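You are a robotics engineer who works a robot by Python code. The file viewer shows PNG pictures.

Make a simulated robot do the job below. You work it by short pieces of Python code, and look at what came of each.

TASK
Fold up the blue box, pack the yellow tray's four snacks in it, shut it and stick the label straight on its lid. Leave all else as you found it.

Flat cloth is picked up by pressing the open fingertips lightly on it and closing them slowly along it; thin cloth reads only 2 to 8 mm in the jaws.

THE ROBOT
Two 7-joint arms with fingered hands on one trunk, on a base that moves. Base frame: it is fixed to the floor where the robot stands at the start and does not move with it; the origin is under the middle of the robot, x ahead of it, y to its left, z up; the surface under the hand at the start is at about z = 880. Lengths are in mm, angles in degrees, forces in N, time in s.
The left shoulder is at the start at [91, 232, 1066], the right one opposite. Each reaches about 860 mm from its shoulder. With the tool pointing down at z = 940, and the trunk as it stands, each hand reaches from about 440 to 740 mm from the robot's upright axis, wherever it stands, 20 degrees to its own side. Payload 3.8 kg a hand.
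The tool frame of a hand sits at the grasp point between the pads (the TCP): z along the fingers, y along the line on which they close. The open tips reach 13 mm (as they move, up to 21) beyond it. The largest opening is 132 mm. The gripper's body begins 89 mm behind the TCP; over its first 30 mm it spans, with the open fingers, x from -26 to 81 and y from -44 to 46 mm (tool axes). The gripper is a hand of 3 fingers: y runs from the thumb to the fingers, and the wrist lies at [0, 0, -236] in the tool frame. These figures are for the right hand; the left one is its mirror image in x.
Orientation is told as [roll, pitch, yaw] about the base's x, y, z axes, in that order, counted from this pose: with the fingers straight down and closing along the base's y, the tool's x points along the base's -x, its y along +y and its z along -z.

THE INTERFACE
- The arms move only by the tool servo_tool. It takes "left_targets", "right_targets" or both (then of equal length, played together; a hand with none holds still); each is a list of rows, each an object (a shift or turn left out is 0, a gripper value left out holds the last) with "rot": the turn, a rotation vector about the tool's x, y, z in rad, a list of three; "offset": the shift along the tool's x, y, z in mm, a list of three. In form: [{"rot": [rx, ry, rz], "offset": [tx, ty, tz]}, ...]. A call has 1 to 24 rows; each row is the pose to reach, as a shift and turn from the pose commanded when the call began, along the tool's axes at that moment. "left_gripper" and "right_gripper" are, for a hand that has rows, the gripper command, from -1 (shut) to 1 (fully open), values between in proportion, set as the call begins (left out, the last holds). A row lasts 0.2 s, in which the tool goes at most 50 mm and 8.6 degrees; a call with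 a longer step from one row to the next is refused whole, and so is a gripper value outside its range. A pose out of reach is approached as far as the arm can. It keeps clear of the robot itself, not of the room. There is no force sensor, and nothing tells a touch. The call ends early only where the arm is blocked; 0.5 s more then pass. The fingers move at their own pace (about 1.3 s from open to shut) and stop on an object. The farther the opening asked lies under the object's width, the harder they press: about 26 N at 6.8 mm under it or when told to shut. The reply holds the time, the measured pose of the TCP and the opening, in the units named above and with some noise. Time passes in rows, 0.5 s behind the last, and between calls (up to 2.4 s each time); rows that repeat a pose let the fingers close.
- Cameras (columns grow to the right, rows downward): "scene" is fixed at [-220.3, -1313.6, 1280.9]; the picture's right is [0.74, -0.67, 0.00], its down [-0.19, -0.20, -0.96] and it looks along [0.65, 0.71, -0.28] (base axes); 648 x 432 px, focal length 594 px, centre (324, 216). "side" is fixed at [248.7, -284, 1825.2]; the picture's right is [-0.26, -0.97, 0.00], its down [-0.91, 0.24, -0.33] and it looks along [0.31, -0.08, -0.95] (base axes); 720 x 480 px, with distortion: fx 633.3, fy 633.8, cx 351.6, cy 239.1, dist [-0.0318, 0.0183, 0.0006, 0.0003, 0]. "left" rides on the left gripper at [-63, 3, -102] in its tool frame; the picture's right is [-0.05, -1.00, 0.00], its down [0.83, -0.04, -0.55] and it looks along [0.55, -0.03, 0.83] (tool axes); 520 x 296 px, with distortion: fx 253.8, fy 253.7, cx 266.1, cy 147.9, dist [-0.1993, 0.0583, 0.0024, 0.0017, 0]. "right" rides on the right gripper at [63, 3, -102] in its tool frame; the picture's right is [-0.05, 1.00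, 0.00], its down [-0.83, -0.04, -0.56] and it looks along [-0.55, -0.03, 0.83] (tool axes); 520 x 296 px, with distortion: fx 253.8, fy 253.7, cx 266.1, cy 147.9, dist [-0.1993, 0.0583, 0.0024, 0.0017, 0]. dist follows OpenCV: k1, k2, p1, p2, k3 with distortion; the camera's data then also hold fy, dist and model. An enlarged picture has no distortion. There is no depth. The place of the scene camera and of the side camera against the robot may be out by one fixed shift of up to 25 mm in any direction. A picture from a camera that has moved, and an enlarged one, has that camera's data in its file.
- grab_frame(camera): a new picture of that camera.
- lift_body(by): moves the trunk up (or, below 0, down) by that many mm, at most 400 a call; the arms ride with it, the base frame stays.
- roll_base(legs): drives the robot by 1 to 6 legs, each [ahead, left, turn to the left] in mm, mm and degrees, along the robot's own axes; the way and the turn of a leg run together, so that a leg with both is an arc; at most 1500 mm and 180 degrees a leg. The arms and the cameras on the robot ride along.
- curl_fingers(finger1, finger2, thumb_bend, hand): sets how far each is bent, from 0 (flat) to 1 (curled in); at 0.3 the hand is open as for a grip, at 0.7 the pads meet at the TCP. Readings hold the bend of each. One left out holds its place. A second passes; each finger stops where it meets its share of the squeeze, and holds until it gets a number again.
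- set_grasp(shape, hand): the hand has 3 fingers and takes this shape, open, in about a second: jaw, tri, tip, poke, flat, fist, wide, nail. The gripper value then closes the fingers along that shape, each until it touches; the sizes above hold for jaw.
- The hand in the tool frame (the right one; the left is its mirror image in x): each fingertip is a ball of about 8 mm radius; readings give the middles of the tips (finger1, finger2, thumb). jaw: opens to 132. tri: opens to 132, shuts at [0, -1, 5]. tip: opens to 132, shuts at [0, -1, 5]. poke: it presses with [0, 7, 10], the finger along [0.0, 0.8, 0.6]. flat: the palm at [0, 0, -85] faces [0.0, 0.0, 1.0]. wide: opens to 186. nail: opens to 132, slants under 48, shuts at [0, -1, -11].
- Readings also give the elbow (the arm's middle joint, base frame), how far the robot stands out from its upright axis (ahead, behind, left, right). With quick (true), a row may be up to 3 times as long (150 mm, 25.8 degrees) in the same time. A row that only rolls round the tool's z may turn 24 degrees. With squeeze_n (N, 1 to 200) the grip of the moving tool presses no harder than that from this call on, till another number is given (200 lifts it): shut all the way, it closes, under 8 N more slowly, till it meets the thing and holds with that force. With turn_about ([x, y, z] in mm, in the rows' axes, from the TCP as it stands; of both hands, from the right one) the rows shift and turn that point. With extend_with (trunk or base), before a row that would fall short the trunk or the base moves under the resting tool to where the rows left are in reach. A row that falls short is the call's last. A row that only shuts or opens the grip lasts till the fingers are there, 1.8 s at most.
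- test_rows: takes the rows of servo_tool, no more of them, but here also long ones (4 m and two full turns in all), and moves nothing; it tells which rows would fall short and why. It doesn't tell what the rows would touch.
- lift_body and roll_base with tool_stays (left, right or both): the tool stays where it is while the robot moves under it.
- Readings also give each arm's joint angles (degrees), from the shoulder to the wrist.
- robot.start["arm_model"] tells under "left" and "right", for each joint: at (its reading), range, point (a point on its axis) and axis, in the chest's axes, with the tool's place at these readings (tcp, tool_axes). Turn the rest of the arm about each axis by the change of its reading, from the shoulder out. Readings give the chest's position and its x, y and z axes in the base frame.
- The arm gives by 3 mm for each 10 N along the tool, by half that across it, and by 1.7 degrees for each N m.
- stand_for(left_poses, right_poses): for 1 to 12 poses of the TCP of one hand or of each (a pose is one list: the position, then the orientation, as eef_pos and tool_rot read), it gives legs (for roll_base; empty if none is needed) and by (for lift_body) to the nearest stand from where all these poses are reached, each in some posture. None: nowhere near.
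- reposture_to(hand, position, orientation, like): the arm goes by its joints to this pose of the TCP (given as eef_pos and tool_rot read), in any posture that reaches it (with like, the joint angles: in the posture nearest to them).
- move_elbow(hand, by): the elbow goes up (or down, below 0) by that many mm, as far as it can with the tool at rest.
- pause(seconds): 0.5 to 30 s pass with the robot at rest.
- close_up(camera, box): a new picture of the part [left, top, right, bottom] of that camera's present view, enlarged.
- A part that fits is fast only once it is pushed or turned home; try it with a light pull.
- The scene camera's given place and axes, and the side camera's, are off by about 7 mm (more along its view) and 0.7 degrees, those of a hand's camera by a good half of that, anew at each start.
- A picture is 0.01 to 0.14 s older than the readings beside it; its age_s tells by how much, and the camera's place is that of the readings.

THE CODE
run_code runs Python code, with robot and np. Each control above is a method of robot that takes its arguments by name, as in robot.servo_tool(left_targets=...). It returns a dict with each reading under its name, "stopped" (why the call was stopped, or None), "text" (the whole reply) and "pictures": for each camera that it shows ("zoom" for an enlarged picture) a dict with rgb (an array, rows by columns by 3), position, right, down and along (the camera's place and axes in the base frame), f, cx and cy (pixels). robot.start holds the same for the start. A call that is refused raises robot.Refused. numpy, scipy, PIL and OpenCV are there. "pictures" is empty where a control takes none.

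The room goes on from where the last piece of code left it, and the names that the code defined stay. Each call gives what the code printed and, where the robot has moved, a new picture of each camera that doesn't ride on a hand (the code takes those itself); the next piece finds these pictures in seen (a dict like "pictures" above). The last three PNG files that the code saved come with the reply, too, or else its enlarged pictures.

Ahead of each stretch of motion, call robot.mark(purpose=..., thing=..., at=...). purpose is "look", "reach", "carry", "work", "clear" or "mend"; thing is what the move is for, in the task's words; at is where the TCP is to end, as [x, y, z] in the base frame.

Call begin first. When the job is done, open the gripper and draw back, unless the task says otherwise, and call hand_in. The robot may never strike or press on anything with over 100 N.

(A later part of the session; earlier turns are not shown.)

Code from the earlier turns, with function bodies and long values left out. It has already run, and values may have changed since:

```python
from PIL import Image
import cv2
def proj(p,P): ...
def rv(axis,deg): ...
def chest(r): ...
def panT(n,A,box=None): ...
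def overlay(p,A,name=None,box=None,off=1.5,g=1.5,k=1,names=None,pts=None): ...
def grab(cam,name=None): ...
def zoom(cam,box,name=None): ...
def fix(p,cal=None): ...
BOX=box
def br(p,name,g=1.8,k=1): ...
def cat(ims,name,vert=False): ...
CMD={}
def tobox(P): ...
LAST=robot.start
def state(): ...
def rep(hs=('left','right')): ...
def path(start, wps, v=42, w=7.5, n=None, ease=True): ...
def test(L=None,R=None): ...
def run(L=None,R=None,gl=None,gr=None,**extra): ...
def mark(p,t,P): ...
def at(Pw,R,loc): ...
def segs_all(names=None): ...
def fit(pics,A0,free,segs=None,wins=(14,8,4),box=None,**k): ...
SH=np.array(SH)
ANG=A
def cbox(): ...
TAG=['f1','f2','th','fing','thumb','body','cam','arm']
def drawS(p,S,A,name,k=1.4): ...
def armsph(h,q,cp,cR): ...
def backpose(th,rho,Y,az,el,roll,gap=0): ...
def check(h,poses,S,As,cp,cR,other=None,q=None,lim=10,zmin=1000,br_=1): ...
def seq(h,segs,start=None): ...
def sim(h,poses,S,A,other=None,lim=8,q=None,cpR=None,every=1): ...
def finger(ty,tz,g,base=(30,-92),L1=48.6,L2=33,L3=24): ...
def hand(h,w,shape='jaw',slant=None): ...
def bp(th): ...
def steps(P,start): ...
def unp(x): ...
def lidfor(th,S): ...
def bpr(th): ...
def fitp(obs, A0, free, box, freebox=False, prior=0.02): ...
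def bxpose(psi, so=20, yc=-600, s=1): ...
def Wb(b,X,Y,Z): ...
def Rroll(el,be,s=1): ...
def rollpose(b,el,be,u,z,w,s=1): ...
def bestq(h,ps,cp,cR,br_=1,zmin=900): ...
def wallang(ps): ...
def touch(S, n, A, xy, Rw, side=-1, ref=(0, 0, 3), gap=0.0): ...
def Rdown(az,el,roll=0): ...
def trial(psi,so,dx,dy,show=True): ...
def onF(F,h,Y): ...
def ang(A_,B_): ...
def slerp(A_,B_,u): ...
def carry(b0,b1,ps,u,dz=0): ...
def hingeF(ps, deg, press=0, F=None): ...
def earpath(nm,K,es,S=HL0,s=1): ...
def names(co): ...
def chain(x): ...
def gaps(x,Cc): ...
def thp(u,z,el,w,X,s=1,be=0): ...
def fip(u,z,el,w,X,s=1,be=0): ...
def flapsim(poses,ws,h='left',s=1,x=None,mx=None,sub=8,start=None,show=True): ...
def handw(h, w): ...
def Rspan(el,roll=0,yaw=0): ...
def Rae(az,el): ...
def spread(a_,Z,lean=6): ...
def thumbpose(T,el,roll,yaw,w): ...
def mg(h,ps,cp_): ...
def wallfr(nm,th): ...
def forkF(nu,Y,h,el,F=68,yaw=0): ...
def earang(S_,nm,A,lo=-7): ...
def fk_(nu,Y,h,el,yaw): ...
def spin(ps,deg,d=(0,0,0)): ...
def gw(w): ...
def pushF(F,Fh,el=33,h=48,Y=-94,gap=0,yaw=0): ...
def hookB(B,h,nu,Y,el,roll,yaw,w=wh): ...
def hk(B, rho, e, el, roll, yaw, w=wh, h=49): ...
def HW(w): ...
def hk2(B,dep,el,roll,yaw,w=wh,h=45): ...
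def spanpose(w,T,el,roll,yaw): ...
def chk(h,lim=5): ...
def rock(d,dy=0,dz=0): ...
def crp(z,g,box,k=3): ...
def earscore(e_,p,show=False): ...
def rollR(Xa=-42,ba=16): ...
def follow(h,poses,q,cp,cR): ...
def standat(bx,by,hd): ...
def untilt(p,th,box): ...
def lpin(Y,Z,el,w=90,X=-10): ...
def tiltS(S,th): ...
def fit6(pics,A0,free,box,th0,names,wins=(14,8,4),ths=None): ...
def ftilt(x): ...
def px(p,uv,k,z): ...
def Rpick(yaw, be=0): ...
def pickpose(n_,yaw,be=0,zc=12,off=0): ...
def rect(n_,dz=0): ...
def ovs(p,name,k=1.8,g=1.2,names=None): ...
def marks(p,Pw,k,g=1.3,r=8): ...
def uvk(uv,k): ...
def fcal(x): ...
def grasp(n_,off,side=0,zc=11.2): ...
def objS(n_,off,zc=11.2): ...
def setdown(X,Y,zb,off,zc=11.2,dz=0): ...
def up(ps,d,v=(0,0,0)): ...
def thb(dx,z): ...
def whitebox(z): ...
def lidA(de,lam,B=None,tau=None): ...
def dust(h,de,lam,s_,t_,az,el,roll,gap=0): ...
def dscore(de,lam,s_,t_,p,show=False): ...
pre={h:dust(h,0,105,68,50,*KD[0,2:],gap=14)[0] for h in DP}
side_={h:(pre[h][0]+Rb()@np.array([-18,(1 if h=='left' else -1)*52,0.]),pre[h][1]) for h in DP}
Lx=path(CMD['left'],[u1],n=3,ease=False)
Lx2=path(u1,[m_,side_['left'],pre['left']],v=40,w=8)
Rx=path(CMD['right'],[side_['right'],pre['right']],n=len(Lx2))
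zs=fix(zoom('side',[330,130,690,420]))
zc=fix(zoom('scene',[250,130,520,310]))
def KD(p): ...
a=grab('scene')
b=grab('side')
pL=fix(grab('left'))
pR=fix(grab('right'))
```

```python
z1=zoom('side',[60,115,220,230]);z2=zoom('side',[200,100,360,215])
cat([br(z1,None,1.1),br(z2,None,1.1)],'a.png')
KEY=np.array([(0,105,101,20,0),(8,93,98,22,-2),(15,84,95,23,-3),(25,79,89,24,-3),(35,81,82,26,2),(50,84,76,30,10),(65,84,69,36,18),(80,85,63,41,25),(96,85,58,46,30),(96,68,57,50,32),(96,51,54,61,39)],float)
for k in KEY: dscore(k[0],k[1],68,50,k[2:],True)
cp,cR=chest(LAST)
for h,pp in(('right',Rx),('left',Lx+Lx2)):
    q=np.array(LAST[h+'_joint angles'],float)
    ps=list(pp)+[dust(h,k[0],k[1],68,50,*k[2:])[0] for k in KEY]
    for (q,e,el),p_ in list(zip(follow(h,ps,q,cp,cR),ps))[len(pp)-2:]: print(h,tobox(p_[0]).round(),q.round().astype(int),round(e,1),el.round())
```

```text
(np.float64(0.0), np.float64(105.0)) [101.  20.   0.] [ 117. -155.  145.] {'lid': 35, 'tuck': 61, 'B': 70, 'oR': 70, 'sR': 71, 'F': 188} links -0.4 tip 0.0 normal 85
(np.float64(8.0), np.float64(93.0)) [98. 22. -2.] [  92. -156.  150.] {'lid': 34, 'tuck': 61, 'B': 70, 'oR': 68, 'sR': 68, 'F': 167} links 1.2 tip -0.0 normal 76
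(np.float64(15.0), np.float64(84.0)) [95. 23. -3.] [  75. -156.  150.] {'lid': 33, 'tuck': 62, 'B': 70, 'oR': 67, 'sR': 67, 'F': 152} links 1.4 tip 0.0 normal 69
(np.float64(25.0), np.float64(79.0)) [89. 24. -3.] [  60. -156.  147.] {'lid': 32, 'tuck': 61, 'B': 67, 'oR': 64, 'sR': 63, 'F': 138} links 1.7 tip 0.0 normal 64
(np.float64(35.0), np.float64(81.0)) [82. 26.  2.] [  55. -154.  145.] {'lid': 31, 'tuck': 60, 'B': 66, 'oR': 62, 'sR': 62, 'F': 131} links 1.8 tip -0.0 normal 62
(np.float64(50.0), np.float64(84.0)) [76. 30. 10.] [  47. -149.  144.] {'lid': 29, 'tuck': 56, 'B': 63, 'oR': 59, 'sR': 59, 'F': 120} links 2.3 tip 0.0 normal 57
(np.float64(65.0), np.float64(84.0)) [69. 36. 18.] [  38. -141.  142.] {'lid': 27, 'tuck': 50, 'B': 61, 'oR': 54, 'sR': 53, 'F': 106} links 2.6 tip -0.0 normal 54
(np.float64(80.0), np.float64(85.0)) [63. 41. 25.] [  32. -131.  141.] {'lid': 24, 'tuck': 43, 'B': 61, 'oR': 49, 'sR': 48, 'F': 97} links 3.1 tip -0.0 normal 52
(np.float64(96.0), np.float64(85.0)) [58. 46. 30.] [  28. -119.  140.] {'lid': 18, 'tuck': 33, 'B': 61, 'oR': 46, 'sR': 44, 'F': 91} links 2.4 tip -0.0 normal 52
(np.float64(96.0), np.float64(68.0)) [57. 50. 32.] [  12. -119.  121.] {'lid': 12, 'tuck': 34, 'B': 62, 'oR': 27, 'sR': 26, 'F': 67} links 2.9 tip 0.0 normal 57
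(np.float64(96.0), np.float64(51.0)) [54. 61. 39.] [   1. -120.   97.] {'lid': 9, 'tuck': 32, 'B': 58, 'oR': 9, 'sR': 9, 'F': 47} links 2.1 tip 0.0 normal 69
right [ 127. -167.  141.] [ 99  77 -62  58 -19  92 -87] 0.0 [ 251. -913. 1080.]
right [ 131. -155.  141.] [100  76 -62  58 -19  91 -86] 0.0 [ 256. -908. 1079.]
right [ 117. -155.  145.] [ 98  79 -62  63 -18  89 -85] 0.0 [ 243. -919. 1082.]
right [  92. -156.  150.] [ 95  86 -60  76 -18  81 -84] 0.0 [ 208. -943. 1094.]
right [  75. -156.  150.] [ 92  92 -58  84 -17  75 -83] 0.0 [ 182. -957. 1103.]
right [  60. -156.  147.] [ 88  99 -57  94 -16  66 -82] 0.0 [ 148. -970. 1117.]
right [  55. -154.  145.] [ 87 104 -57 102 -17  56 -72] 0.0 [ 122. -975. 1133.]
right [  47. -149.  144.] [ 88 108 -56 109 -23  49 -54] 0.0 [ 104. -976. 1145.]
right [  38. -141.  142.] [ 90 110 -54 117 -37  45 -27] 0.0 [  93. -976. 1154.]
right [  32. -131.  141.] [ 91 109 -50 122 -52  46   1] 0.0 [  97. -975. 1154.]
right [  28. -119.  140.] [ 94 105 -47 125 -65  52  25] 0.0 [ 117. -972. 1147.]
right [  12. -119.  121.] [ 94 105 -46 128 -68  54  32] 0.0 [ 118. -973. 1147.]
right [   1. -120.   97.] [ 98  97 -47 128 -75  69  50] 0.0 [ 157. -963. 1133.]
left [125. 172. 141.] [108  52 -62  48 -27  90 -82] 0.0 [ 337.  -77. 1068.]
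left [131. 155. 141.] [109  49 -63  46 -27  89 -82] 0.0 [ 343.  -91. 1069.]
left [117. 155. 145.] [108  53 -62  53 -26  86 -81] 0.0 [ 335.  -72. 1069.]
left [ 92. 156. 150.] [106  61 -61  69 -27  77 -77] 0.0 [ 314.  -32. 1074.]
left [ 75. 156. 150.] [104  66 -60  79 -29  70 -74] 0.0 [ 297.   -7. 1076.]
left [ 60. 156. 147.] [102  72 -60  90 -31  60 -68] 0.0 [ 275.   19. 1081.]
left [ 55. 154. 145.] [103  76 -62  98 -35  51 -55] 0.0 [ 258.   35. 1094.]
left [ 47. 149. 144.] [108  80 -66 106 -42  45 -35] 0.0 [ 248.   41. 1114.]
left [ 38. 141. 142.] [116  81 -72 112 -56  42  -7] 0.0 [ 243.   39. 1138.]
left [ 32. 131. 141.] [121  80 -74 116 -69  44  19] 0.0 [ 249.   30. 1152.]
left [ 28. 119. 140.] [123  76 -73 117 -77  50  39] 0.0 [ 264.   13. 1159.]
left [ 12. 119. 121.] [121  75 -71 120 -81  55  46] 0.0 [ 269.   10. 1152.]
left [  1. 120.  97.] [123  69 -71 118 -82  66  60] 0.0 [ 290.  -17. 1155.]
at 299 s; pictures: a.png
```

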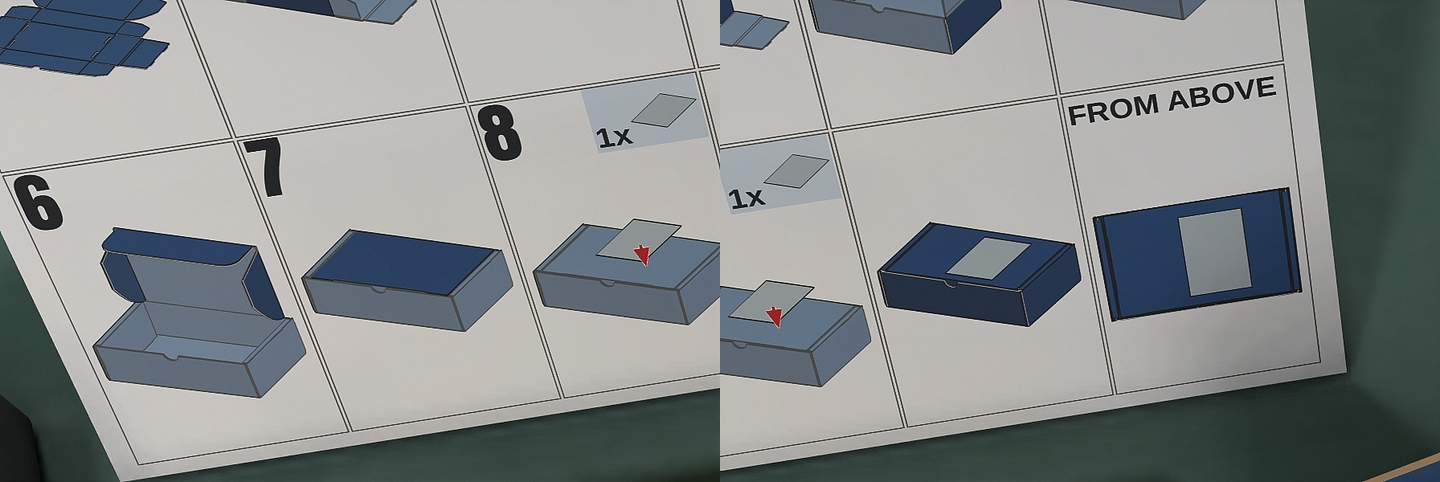

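```python
print(SH)
zz=[fix(zoom('side',[262,115,352,175])) for i in range(4)]
im=np.mean([np.asarray(z['rgb'],float) for z in zz],0).astype(np.uint8)
SHa=np.array(SH,float);o=SHa[0];eu=SHa[3]-SHa[0];ev=SHa[1]-SHa[0]
print(np.linalg.norm(eu),np.linalg.norm(ev),eu@ev/np.linalg.norm(eu)/np.linalg.norm(ev))
eu_=eu/np.linalg.norm(eu);ev_=ev-eu_*(ev@eu_);ev_/=np.linalg.norm(ev_)
s_=10.
vv,uu=np.mgrid[0:1200,0:1000]
P_=o+(100-uu/s_)[...,None]*eu_+(150-vv/s_)[...,None]*ev_
uv=proj(zz[0],P_.reshape(-1,3)).reshape(1200,1000,2).astype(np.float32)
rect=cv2.remap(im,uv[...,0],uv[...,1],cv2.INTER_CUBIC)
Image.fromarray(np.clip(rect*1.3,0,255).astype(np.uint8)).save('a.png')
zz2=[fix(zoom('side',[168,135,288,215])) for i in range(4)]
im2=np.mean([np.asarray(z['rgb'],float) for z in zz2],0).astype(np.uint8)
Image.fromarray(im2).resize((1440,960),Image.BICUBIC).save('b.png')
```

```text
[[ 661.1 -394.5  885.5]
 [ 807.5 -410.4 1145. ]
 [ 847.3    7.4 1146.5]
 [ 698.6   20.6  887. ]]
416.79630200166423 298.33126554525046 -0.005820604468123099
at 299 s; pictures: a.png, b.png
```

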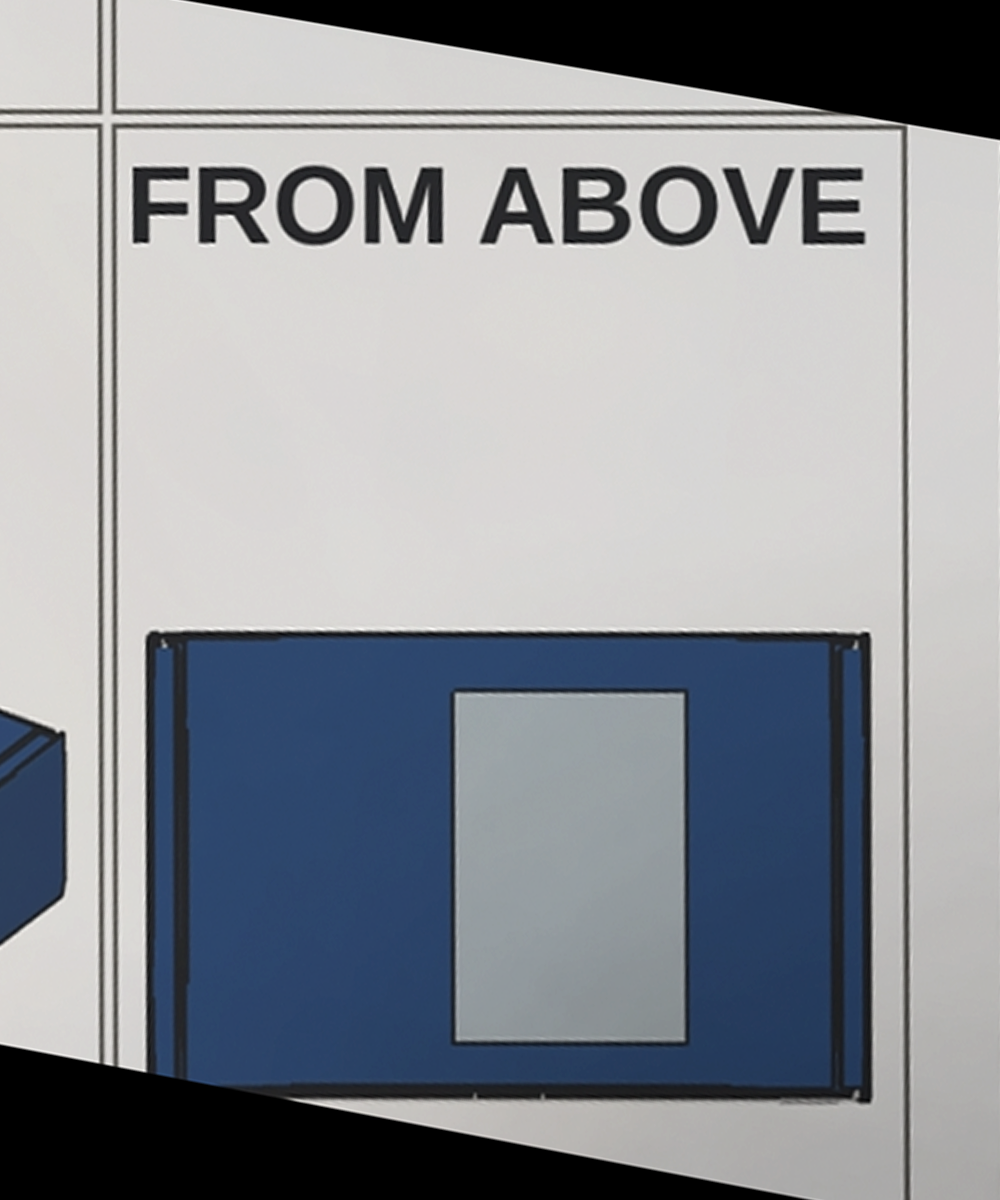

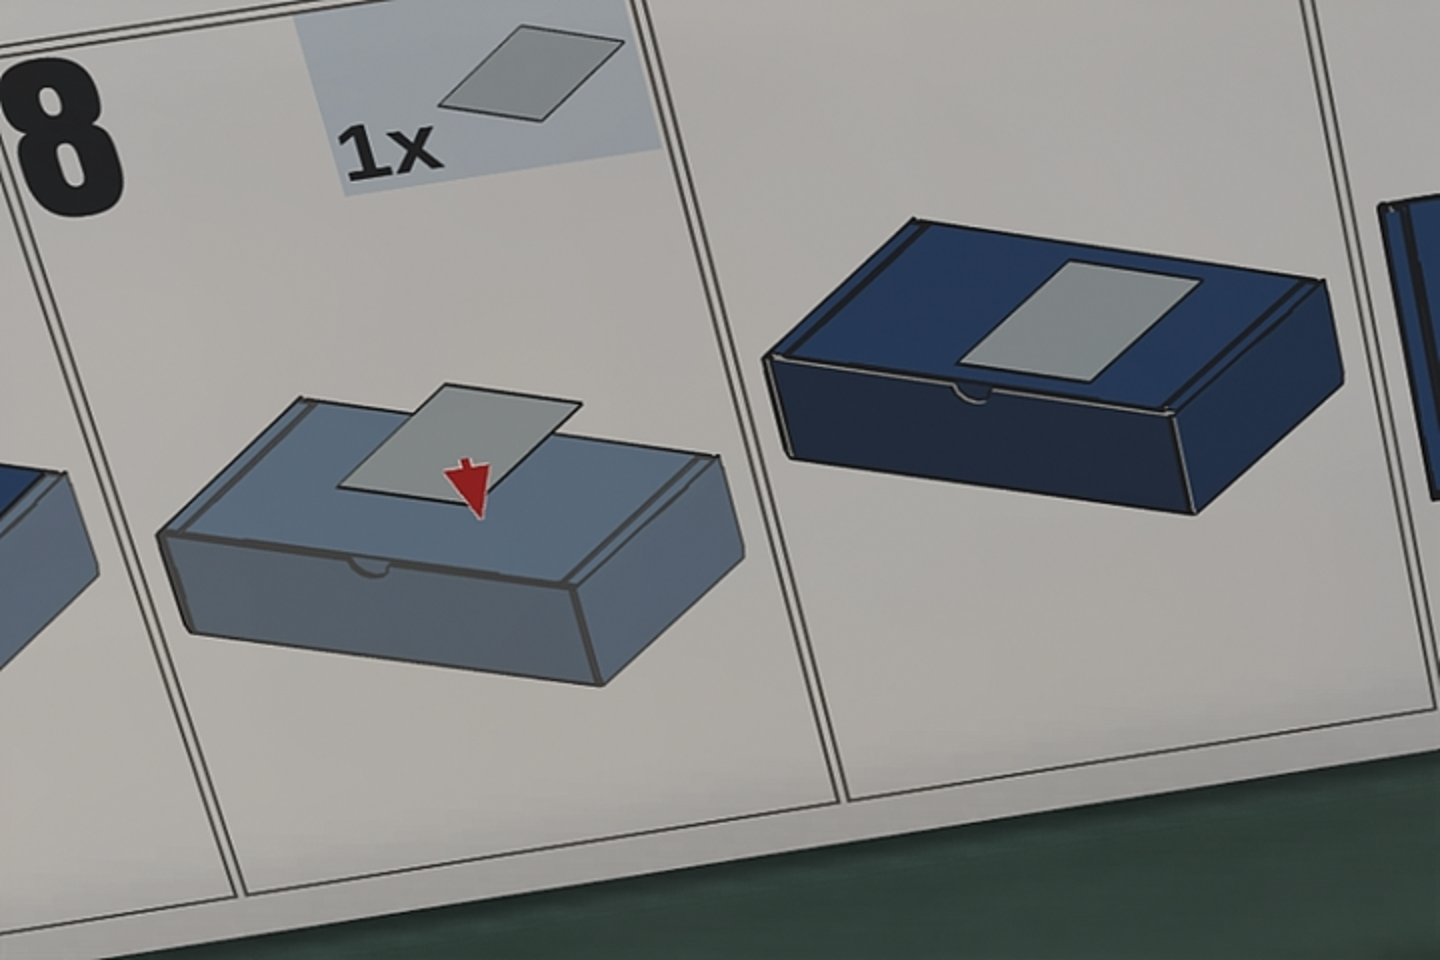

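```python
mark('clear','raisins (snack)',Lx[-1][0])
r=run(L=[CMD['left']]*2+list(Lx),gl=56)
chk('left')
if not r['stopped']:
    pL=fix(grab('left'))
    mark('reach','dust flaps of the blue box lid',pre['left'][0])
    r=run(L=Lx2,R=Rx,gl=0,gr=0)
    rep()
    zs=fix(zoom('side',[330,130,690,420]))
    S=state()
    overlay(zs,ANG,'a.png',k=2,off=0,g=1.4,pts=np.vstack([S['left_w'],S['right_w']]))
    cat([br(pL,None,1.3,1.5),br(grab('scene'),None,1.2)],'b.png')
```

```text
NOTE ["left joints allow a turn about the tool's z of: [160.0, -210.0]"]
left lag [-0.7 -0.3  1.1] w 56.4 [0.53, 0.53, 0.53] [[1.1, 72.8, 104.6], [-23.1, 73.6, 103.9], [-11.2, 1.3, 104.9]]
NOTE ["left joints allow a turn about the tool's z of: [100.0, -270.0]", "right joints allow a turn about the tool's z of: [280.0, -90.0]"]
t 303.9 stopped None base [-49.1, -434.7, -0.4] chest [-10.4, -434.9, 1065.1]
left tcp [ 565.6 -382.6 1017.7] rpy [-69.9   0.1 -16.8] lag [-0.2 -2.3 -2.5] rotlag [0.1 0.1 0. ] w 0.0 jaw [0.72, 0.72, 0.7]
   q [107.  47. -55.  45. -33.  90. -81.] elbow [344.7, -98.2, 1060.1] tips [[-12.2, 1.7, 4.3], [11.9, 3.3, 3.8], [-0.6, -3.0, 3.0]] 
   tips in box [[142.3, 146.6, 135.6], [118.9, 152.2, 134.3], [130.9, 148.4, 140.5]]
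right tcp [ 532.5 -687.5 1021.3] rpy [ -69.8   -0.1 -174.9] lag [-1.8  0.4  1.1] rotlag [-0.2  0.1 -0.1] w 0.3 jaw [0.73, 0.73, 0.71]
   q [106.  77. -76.  58. -12.  90. -90.] elbow [254.1, -905.4, 1103.0] tips [[11.7, 1.1, 3.8], [-12.2, 1.2, 2.4], [-0.3, -0.7, 1.4]] 
   tips in box [[140.0, -149.0, 139.9], [116.8, -154.9, 140.4], [128.5, -152.9, 142.5]]
at 304 s; pictures: scene, side, a.png, b.png
```

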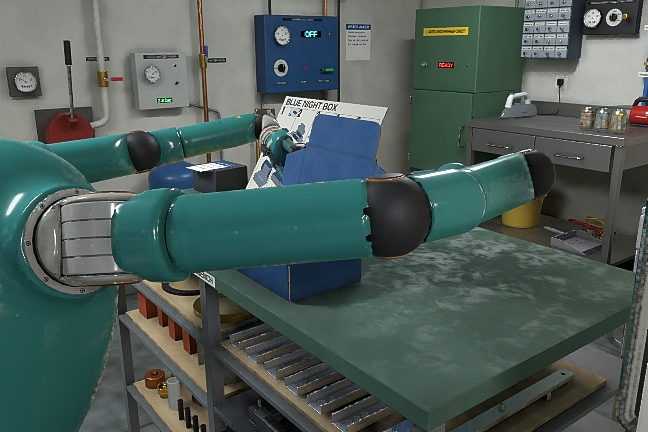

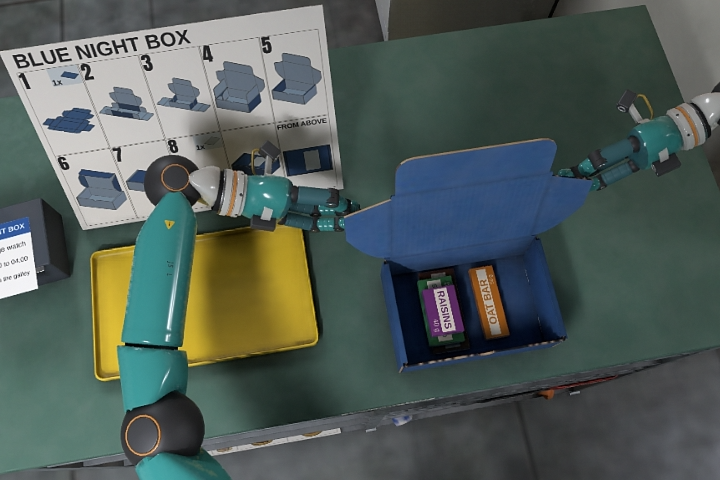

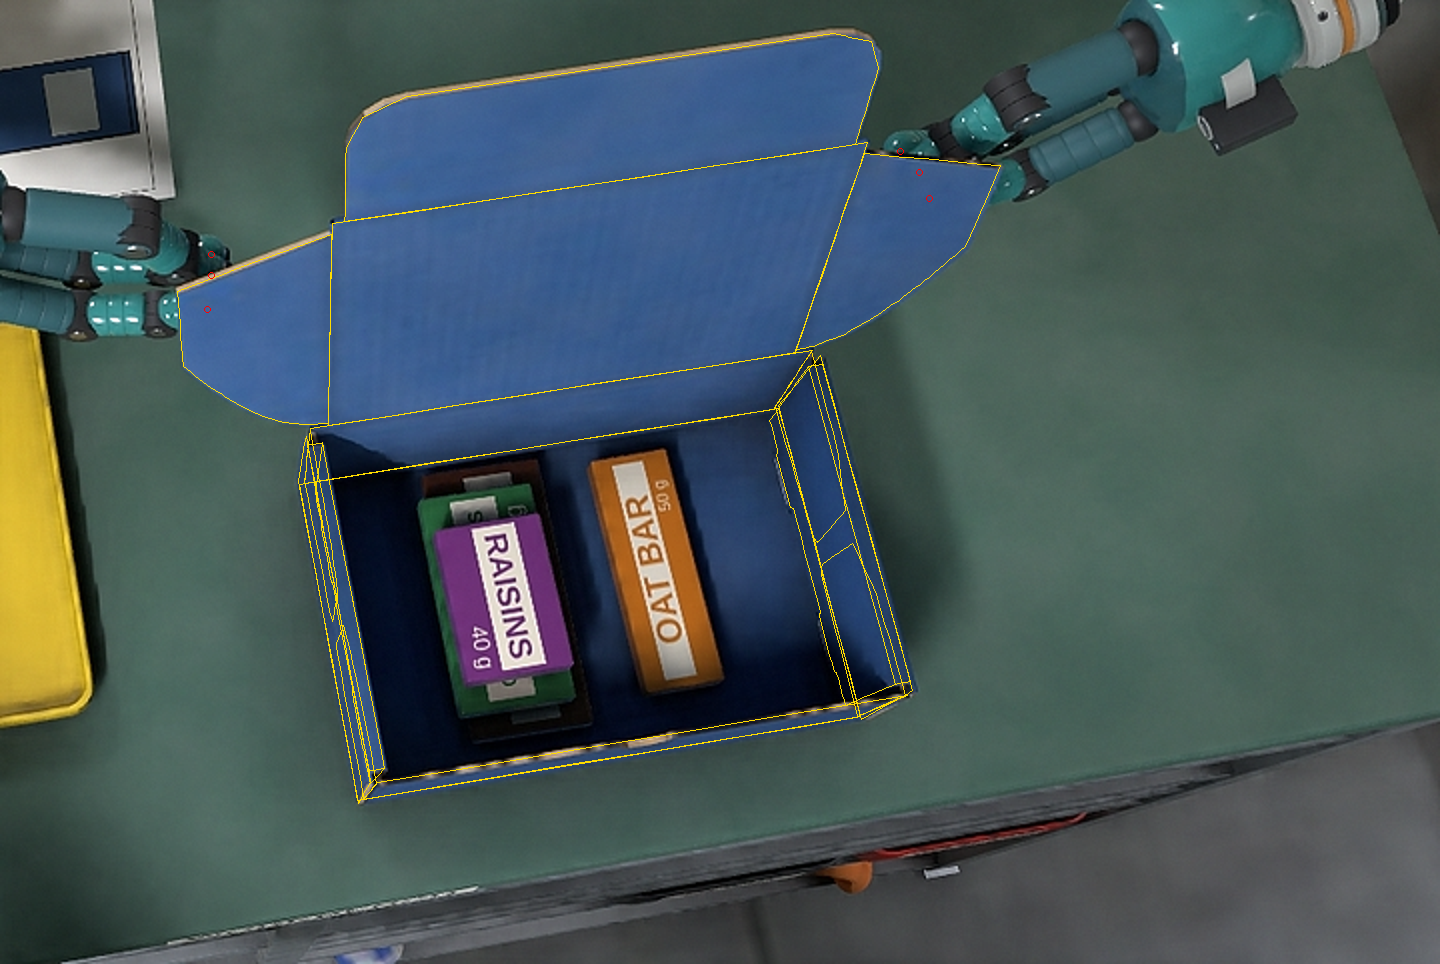

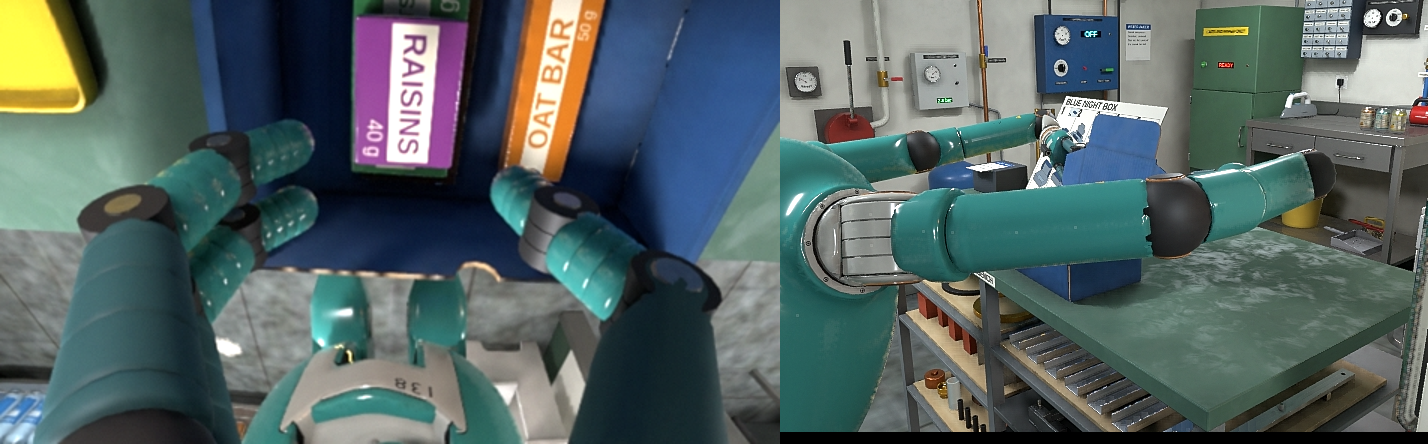

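```python
pL=fix(grab('left'));pR=fix(grab('right'))
cat([overlay(pL,ANG,None,k=2,off=0,g=1.4),overlay(pR,ANG,None,k=2,off=0,g=1.4)],'b.png',True)
print(pL['r']['left_fingertips'] if 'left_fingertips' in pL['r'] else pL['r'].keys())
HRc=hand('right',-13);HLc=hand('left',-11)
print(HRc[HRc[:,4]<=2].round(1))
REFc={'right':(-12,1.2,2.6),'left':(12,3,3.8)}
def dust(h,de,lam,s_,t_,az,el,roll,gap=0):
    sg=-1 if h=='right' else 1;A_=lidA(de,lam);n_='dR' if h=='right' else 'dL';R,t=panT(n_,A_,cbox())
    Pc=t+R@np.array([145+s_,sg*(105+t_),-(9.3+gap)])
    Rw=Rdown(az if h=='right' else -az,el,roll if h=='right' else -roll)
    return at(Pc,Rw,REFc[h]),A_
HR0=HRc;HL0=HLc
for k in KEY: dscore(k[0],k[1],68,50,k[2:],True)
```

```text
dict_keys(['stopped', 'text', 'taken', 'pictures'])
[[ 12.    1.5   3.5   7.8   0. ]
 [ 12.    1.8  12.4   2.2   0. ]
 [-12.    1.5   3.5   7.8   1. ]
 [-12.    1.8  12.4   2.2   1. ]
 [  0.   -2.3   2.7   8.6   2. ]
 [  0.   -2.6  11.6   2.2   2. ]]
(np.float64(0.0), np.float64(105.0)) [101.  20.   0.] [ 117. -155.  138.] {'lid': 40, 'tuck': 69, 'B': 70, 'oR': 69, 'sR': 70, 'F': 187} links 1.0 tip 0.0 normal 85
(np.float64(8.0), np.float64(93.0)) [98. 22. -2.] [  92. -156.  143.] {'lid': 39, 'tuck': 70, 'B': 70, 'oR': 68, 'sR': 67, 'F': 167} links 1.0 tip -0.2 normal 76
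(np.float64(15.0), np.float64(84.0)) [95. 23. -3.] [  75. -156.  142.] {'lid': 38, 'tuck': 71, 'B': 70, 'oR': 67, 'sR': 66, 'F': 151} links 1.0 tip -0.3 normal 69
(np.float64(25.0), np.float64(79.0)) [89. 24. -3.] [  60. -156.  140.] {'lid': 37, 'tuck': 71, 'B': 67, 'oR': 64, 'sR': 63, 'F': 137} links 1.2 tip -0.4 normal 64
(np.float64(35.0), np.float64(81.0)) [82. 26.  2.] [  54. -155.  138.] {'lid': 37, 'tuck': 69, 'B': 65, 'oR': 62, 'sR': 61, 'F': 131} links 1.3 tip -0.4 normal 62
(np.float64(50.0), np.float64(84.0)) [76. 30. 10.] [  46. -150.  137.] {'lid': 36, 'tuck': 66, 'B': 63, 'oR': 59, 'sR': 58, 'F': 118} links 1.7 tip -0.5 normal 57
(np.float64(65.0), np.float64(84.0)) [69. 36. 18.] [  35. -142.  135.] {'lid': 36, 'tuck': 60, 'B': 60, 'oR': 53, 'sR': 52, 'F': 104} links 2.0 tip -0.5 normal 54
(np.float64(80.0), np.float64(85.0)) [63. 41. 25.] [  29. -132.  135.] {'lid': 32, 'tuck': 53, 'B': 60, 'oR': 49, 'sR': 48, 'F': 95} links 2.5 tip -0.5 normal 52
(np.float64(96.0), np.float64(85.0)) [58. 46. 30.] [  24. -119.  134.] {'lid': 26, 'tuck': 44, 'B': 60, 'oR': 45, 'sR': 44, 'F': 89} links 3.1 tip -0.5 normal 52
(np.float64(96.0), np.float64(68.0)) [57. 50. 32.] [   7. -120.  115.] {'lid': 21, 'tuck': 40, 'B': 61, 'oR': 26, 'sR': 25, 'F': 65} links 2.8 tip -0.4 normal 57
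(np.float64(96.0), np.float64(51.0)) [54. 61. 39.] [  -4. -121.   93.] {'lid': 15, 'tuck': 33, 'B': 65, 'oR': 8, 'sR': 7, 'F': 45} links 1.9 tip -0.2 normal 69
at 304 s; pictures: b.png
```

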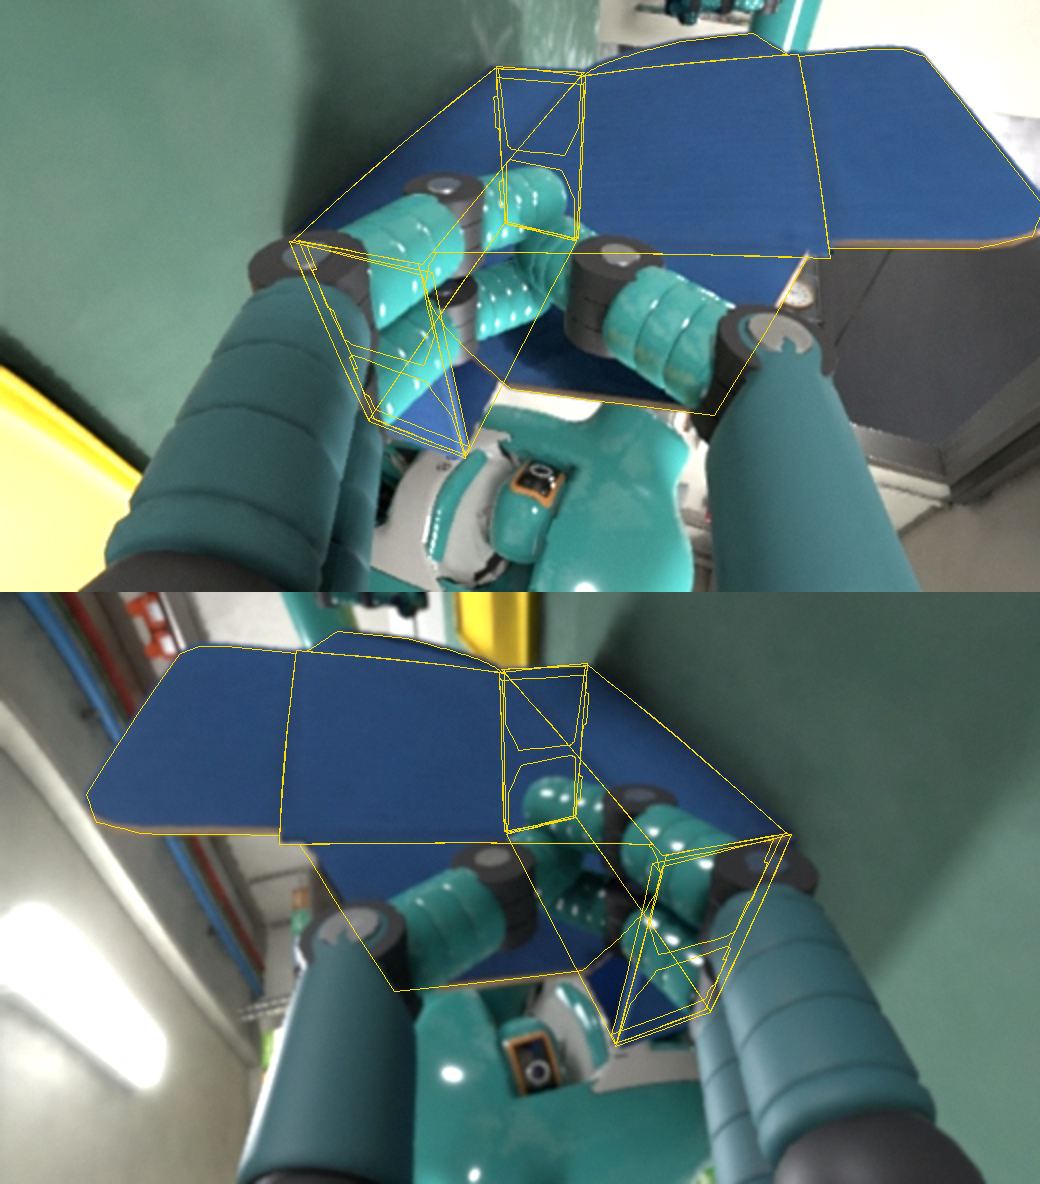

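```python
def keyposes(h,K,s_=68,t_=50): return [dust(h,k[0],k[1],s_,t_,*k[2:])[0] for k in K]
Lp=path(CMD['left'],keyposes('left',KEY[:5]),v=11,w=5,n=9);Rp=path(CMD['right'],keyposes('right',KEY[:5]),v=11,w=5,n=9)
test(Lp,Rp)
mark('work','dust flaps of the blue box lid',Rp[-1][0])
r=run(L=Lp,R=Rp)
S=rep()
zs=fix(zoom('side',[330,130,690,420]))
A1=lidA(35,81)
overlay(zs,A1,'a.png',k=2,off=0,g=1.4,pts=np.vstack([S['left_w'],S['right_w']]))
pL=fix(grab('left'));pR=fix(grab('right'))
cat([overlay(pL,A1,None,k=2,off=0,g=1.4),overlay(pR,A1,None,k=2,off=0,g=1.4)],'b.png',True)
```

```text
9 rows: every row is in reach
left fingertips at the last pose, as now bent (base frame): [[502.0, -374.0, 1016.0], [478.0, -375.0, 1015.0], [490.0, -376.0, 1021.0]]
right fingertips at the last pose, as now bent (base frame): [[470.0, -680.0, 1014.0], [447.0, -676.0, 1015.0], [459.0, -678.0, 1017.0]]
NOTE ["left joints allow a turn about the tool's z of: [130.0, -280.0]", "right joints allow a turn about the tool's z of: [250.0, -100.0]"]
t 306.2 stopped None base [-49.1, -434.8, -0.4] chest [-10.1, -435.0, 1065.1]
left tcp [ 490.3 -371.3 1019. ] rpy [-64.    1.8   3.1] lag [ 0.8  0.6 -0.4] rotlag [-0.   0.   0.1] w 0.0 jaw [0.72, 0.72, 0.7]
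   q [ 97.  74. -55.  98. -39.  53. -53.] elbow [259.0, 34.8, 1078.6] tips [[-12.2, 1.7, 4.3], [11.9, 3.3, 3.8], [-0.6, -3.0, 3.0]] 
   tips in box [[67.4, 154.7, 136.2], [43.4, 152.1, 135.7], [56.2, 152.0, 141.4]]
right tcp [ 458.9 -680.  1015.3] rpy [-64.   -2.1 165.4] lag [ 1.   0.4 -1.9] rotlag [0.1 0.3 0.1] w 0.3 jaw [0.73, 0.72, 0.7]
   q [100. 104. -74. 102. -14.  55. -76.] elbow [123.3, -973.2, 1142.4] tips [[11.2, 2.0, 3.6], [-11.6, 2.7, 3.8], [-0.4, -1.9, 2.5]] 
   tips in box [[66.4, -153.8, 132.5], [43.9, -150.4, 132.6], [55.2, -151.3, 136.9]]
at 306 s; pictures: scene, side, a.png, b.png
```

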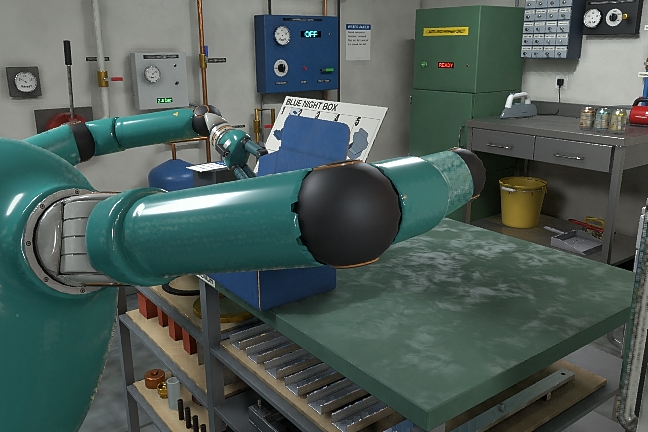

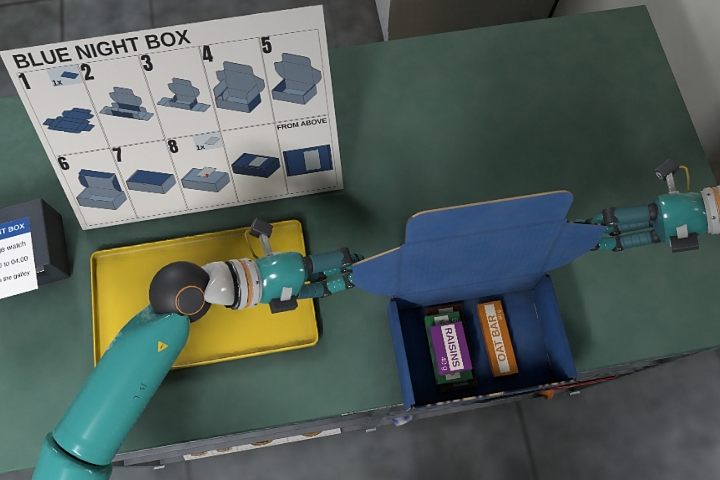

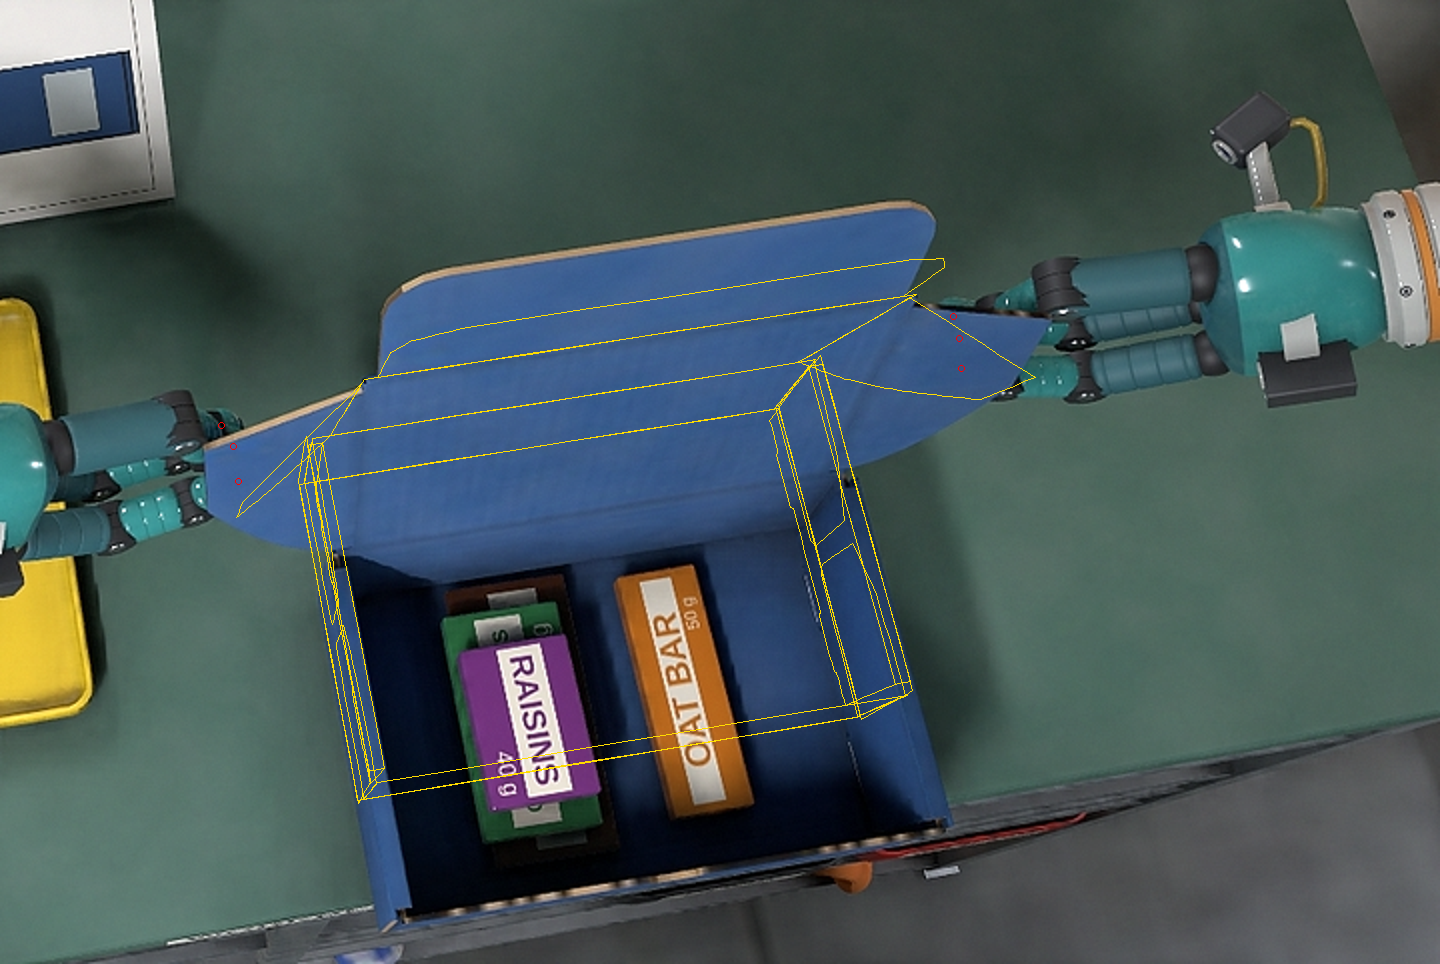

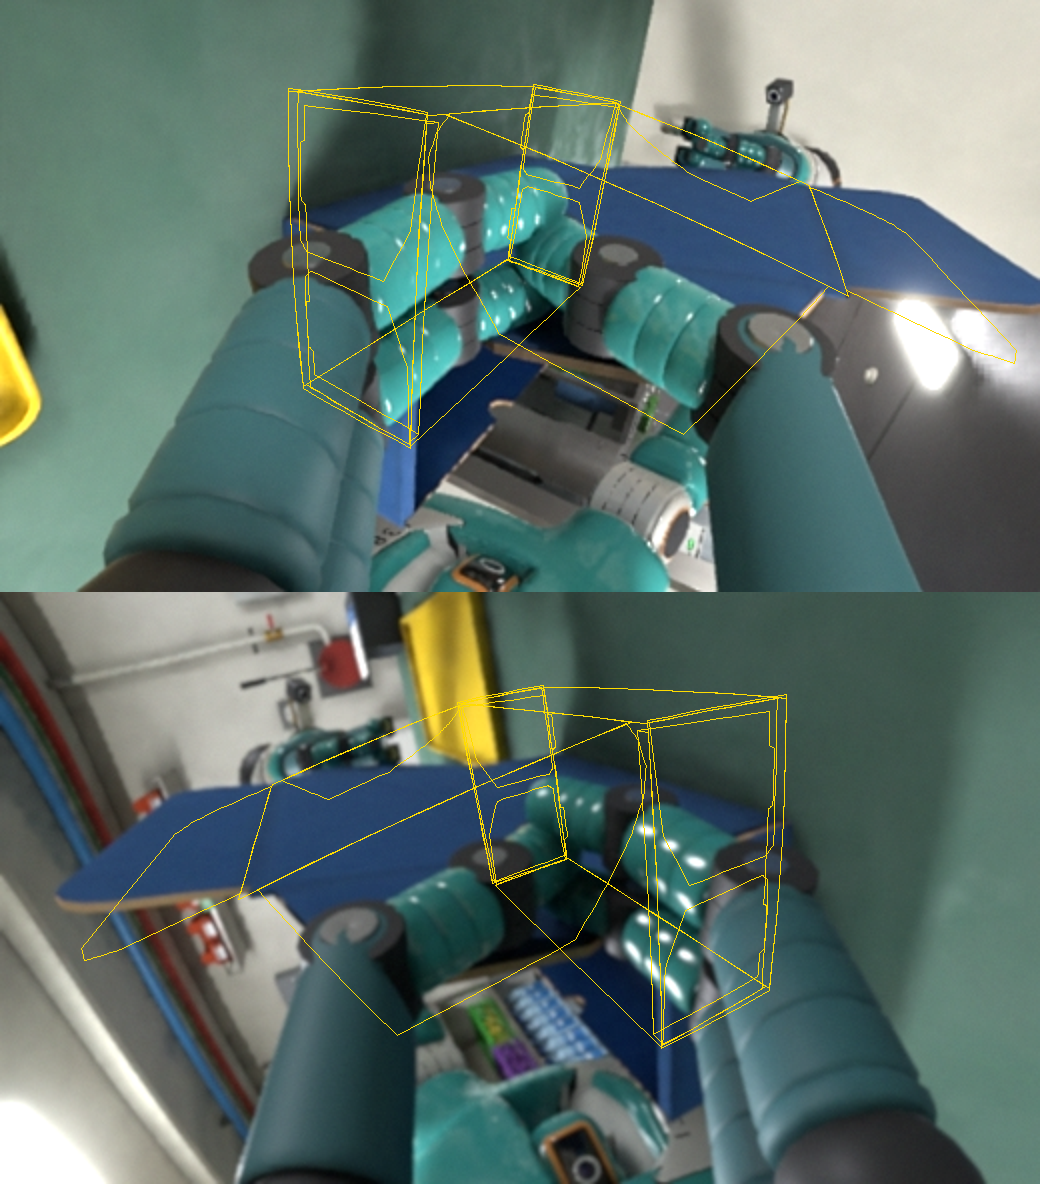

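```python
b0={**BOX,'c':BOX['c']+rv([0,0,1],BOX['yaw'])@np.array([-54,0,0])}
A0={**ANG,'lid':-7,'B':88,'dL':4,'dR':4}
overlay(zs,A0,'a.png',k=2,off=0,g=1.4,box=b0)
```

```text
at 306 s; pictures: a.png
```

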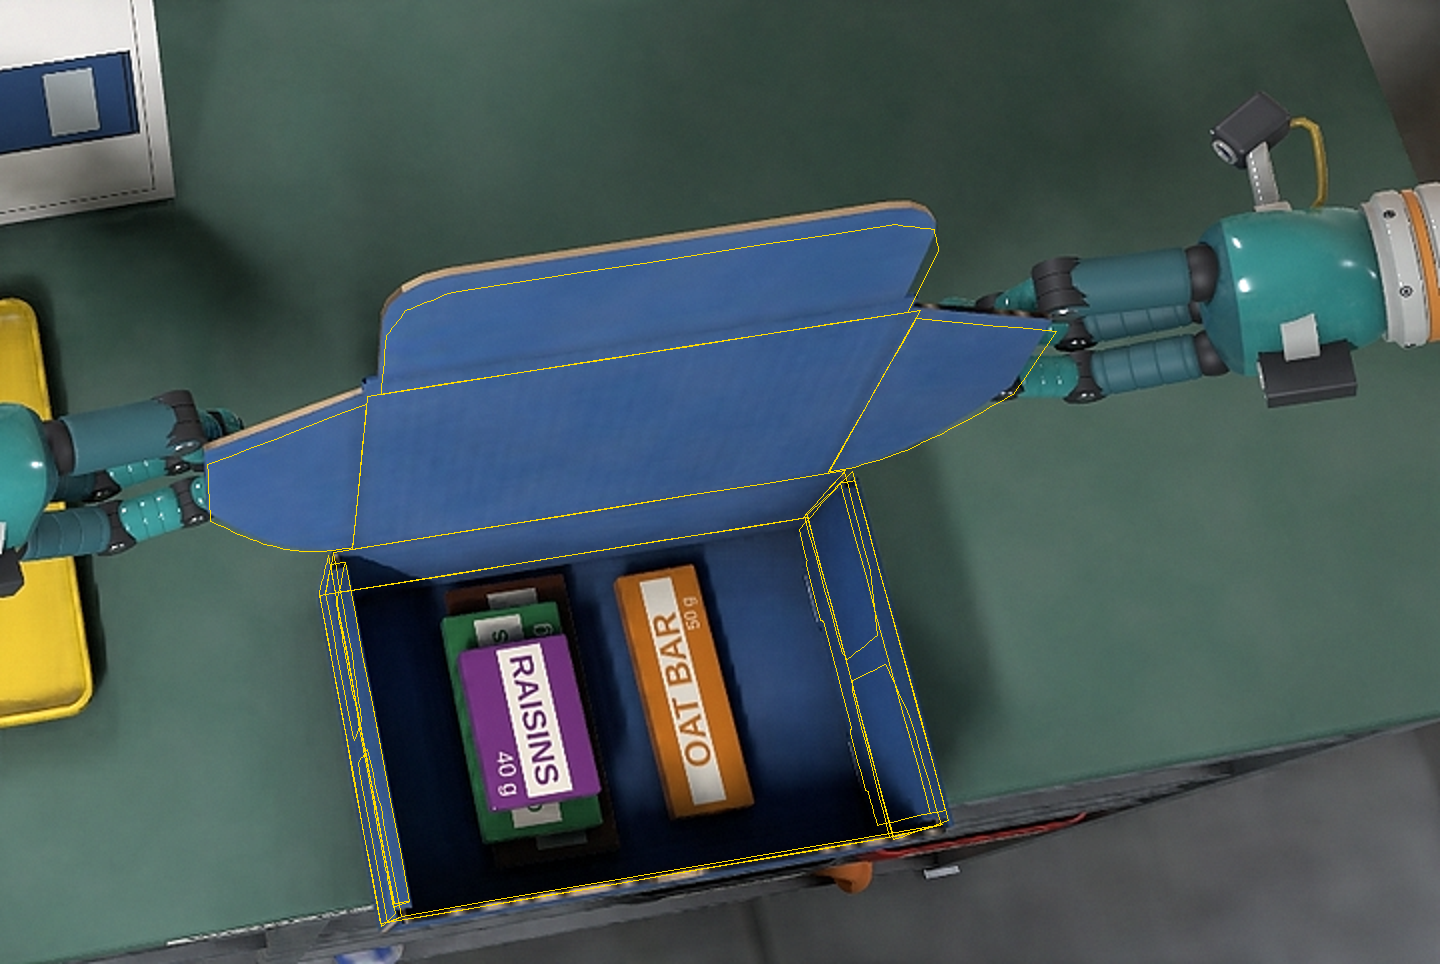

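```python
A0={**ANG,'lid':-10,'B':88,'dL':3,'dR':3}
b1,A1=fit([zs],A0,['lid','tuck','dL','dR','F'],segs=segs_all(['lid','tuck','dL','dR','F','oR','sL']),wins=(10,6,4),box=b0)
overlay(zs,A1,'a.png',k=2,off=0,g=1.4,box=b1)
print(b1,A1)
zc=fix(zoom('scene',[200,100,440,330]))
overlay(zc,A1,'b.png',k=2,off=0,g=1.4,box=b1)
cat([overlay(pL,A1,None,k=2,off=0,g=1.4,box=b1),overlay(pR,A1,None,k=2,off=0,g=1.4,box=b1)],'c.png',True)
```

```text
['lid', 'tuck', 'dL', 'dR', 'F'] [120] [ 367.5 -515.2   -5.8   -9.    -1.2    2.7    3.1   83.3] rms 0.23
{'c': array([ 367.5, -515.2,  883. ]), 'yaw': np.float64(-5.794528604736306)} {'B': 88, 'F': np.float64(83.30138448410403), 'lid': np.float64(-9.03438079727691), 'eFL': 90, 'eFR': 90, 'eBL': 90, 'eBR': 90, 'tuck': np.float64(-1.1984481230895023), 'oL': 90, 'sL': 90, 'iL': 90, 'oR': 90, 'sR': 90, 'iR': 90, 'dL': np.float64(2.66767113843299), 'dR': np.float64(3.143248257316694)}
at 306 s; pictures: a.png, b.png, c.png
```

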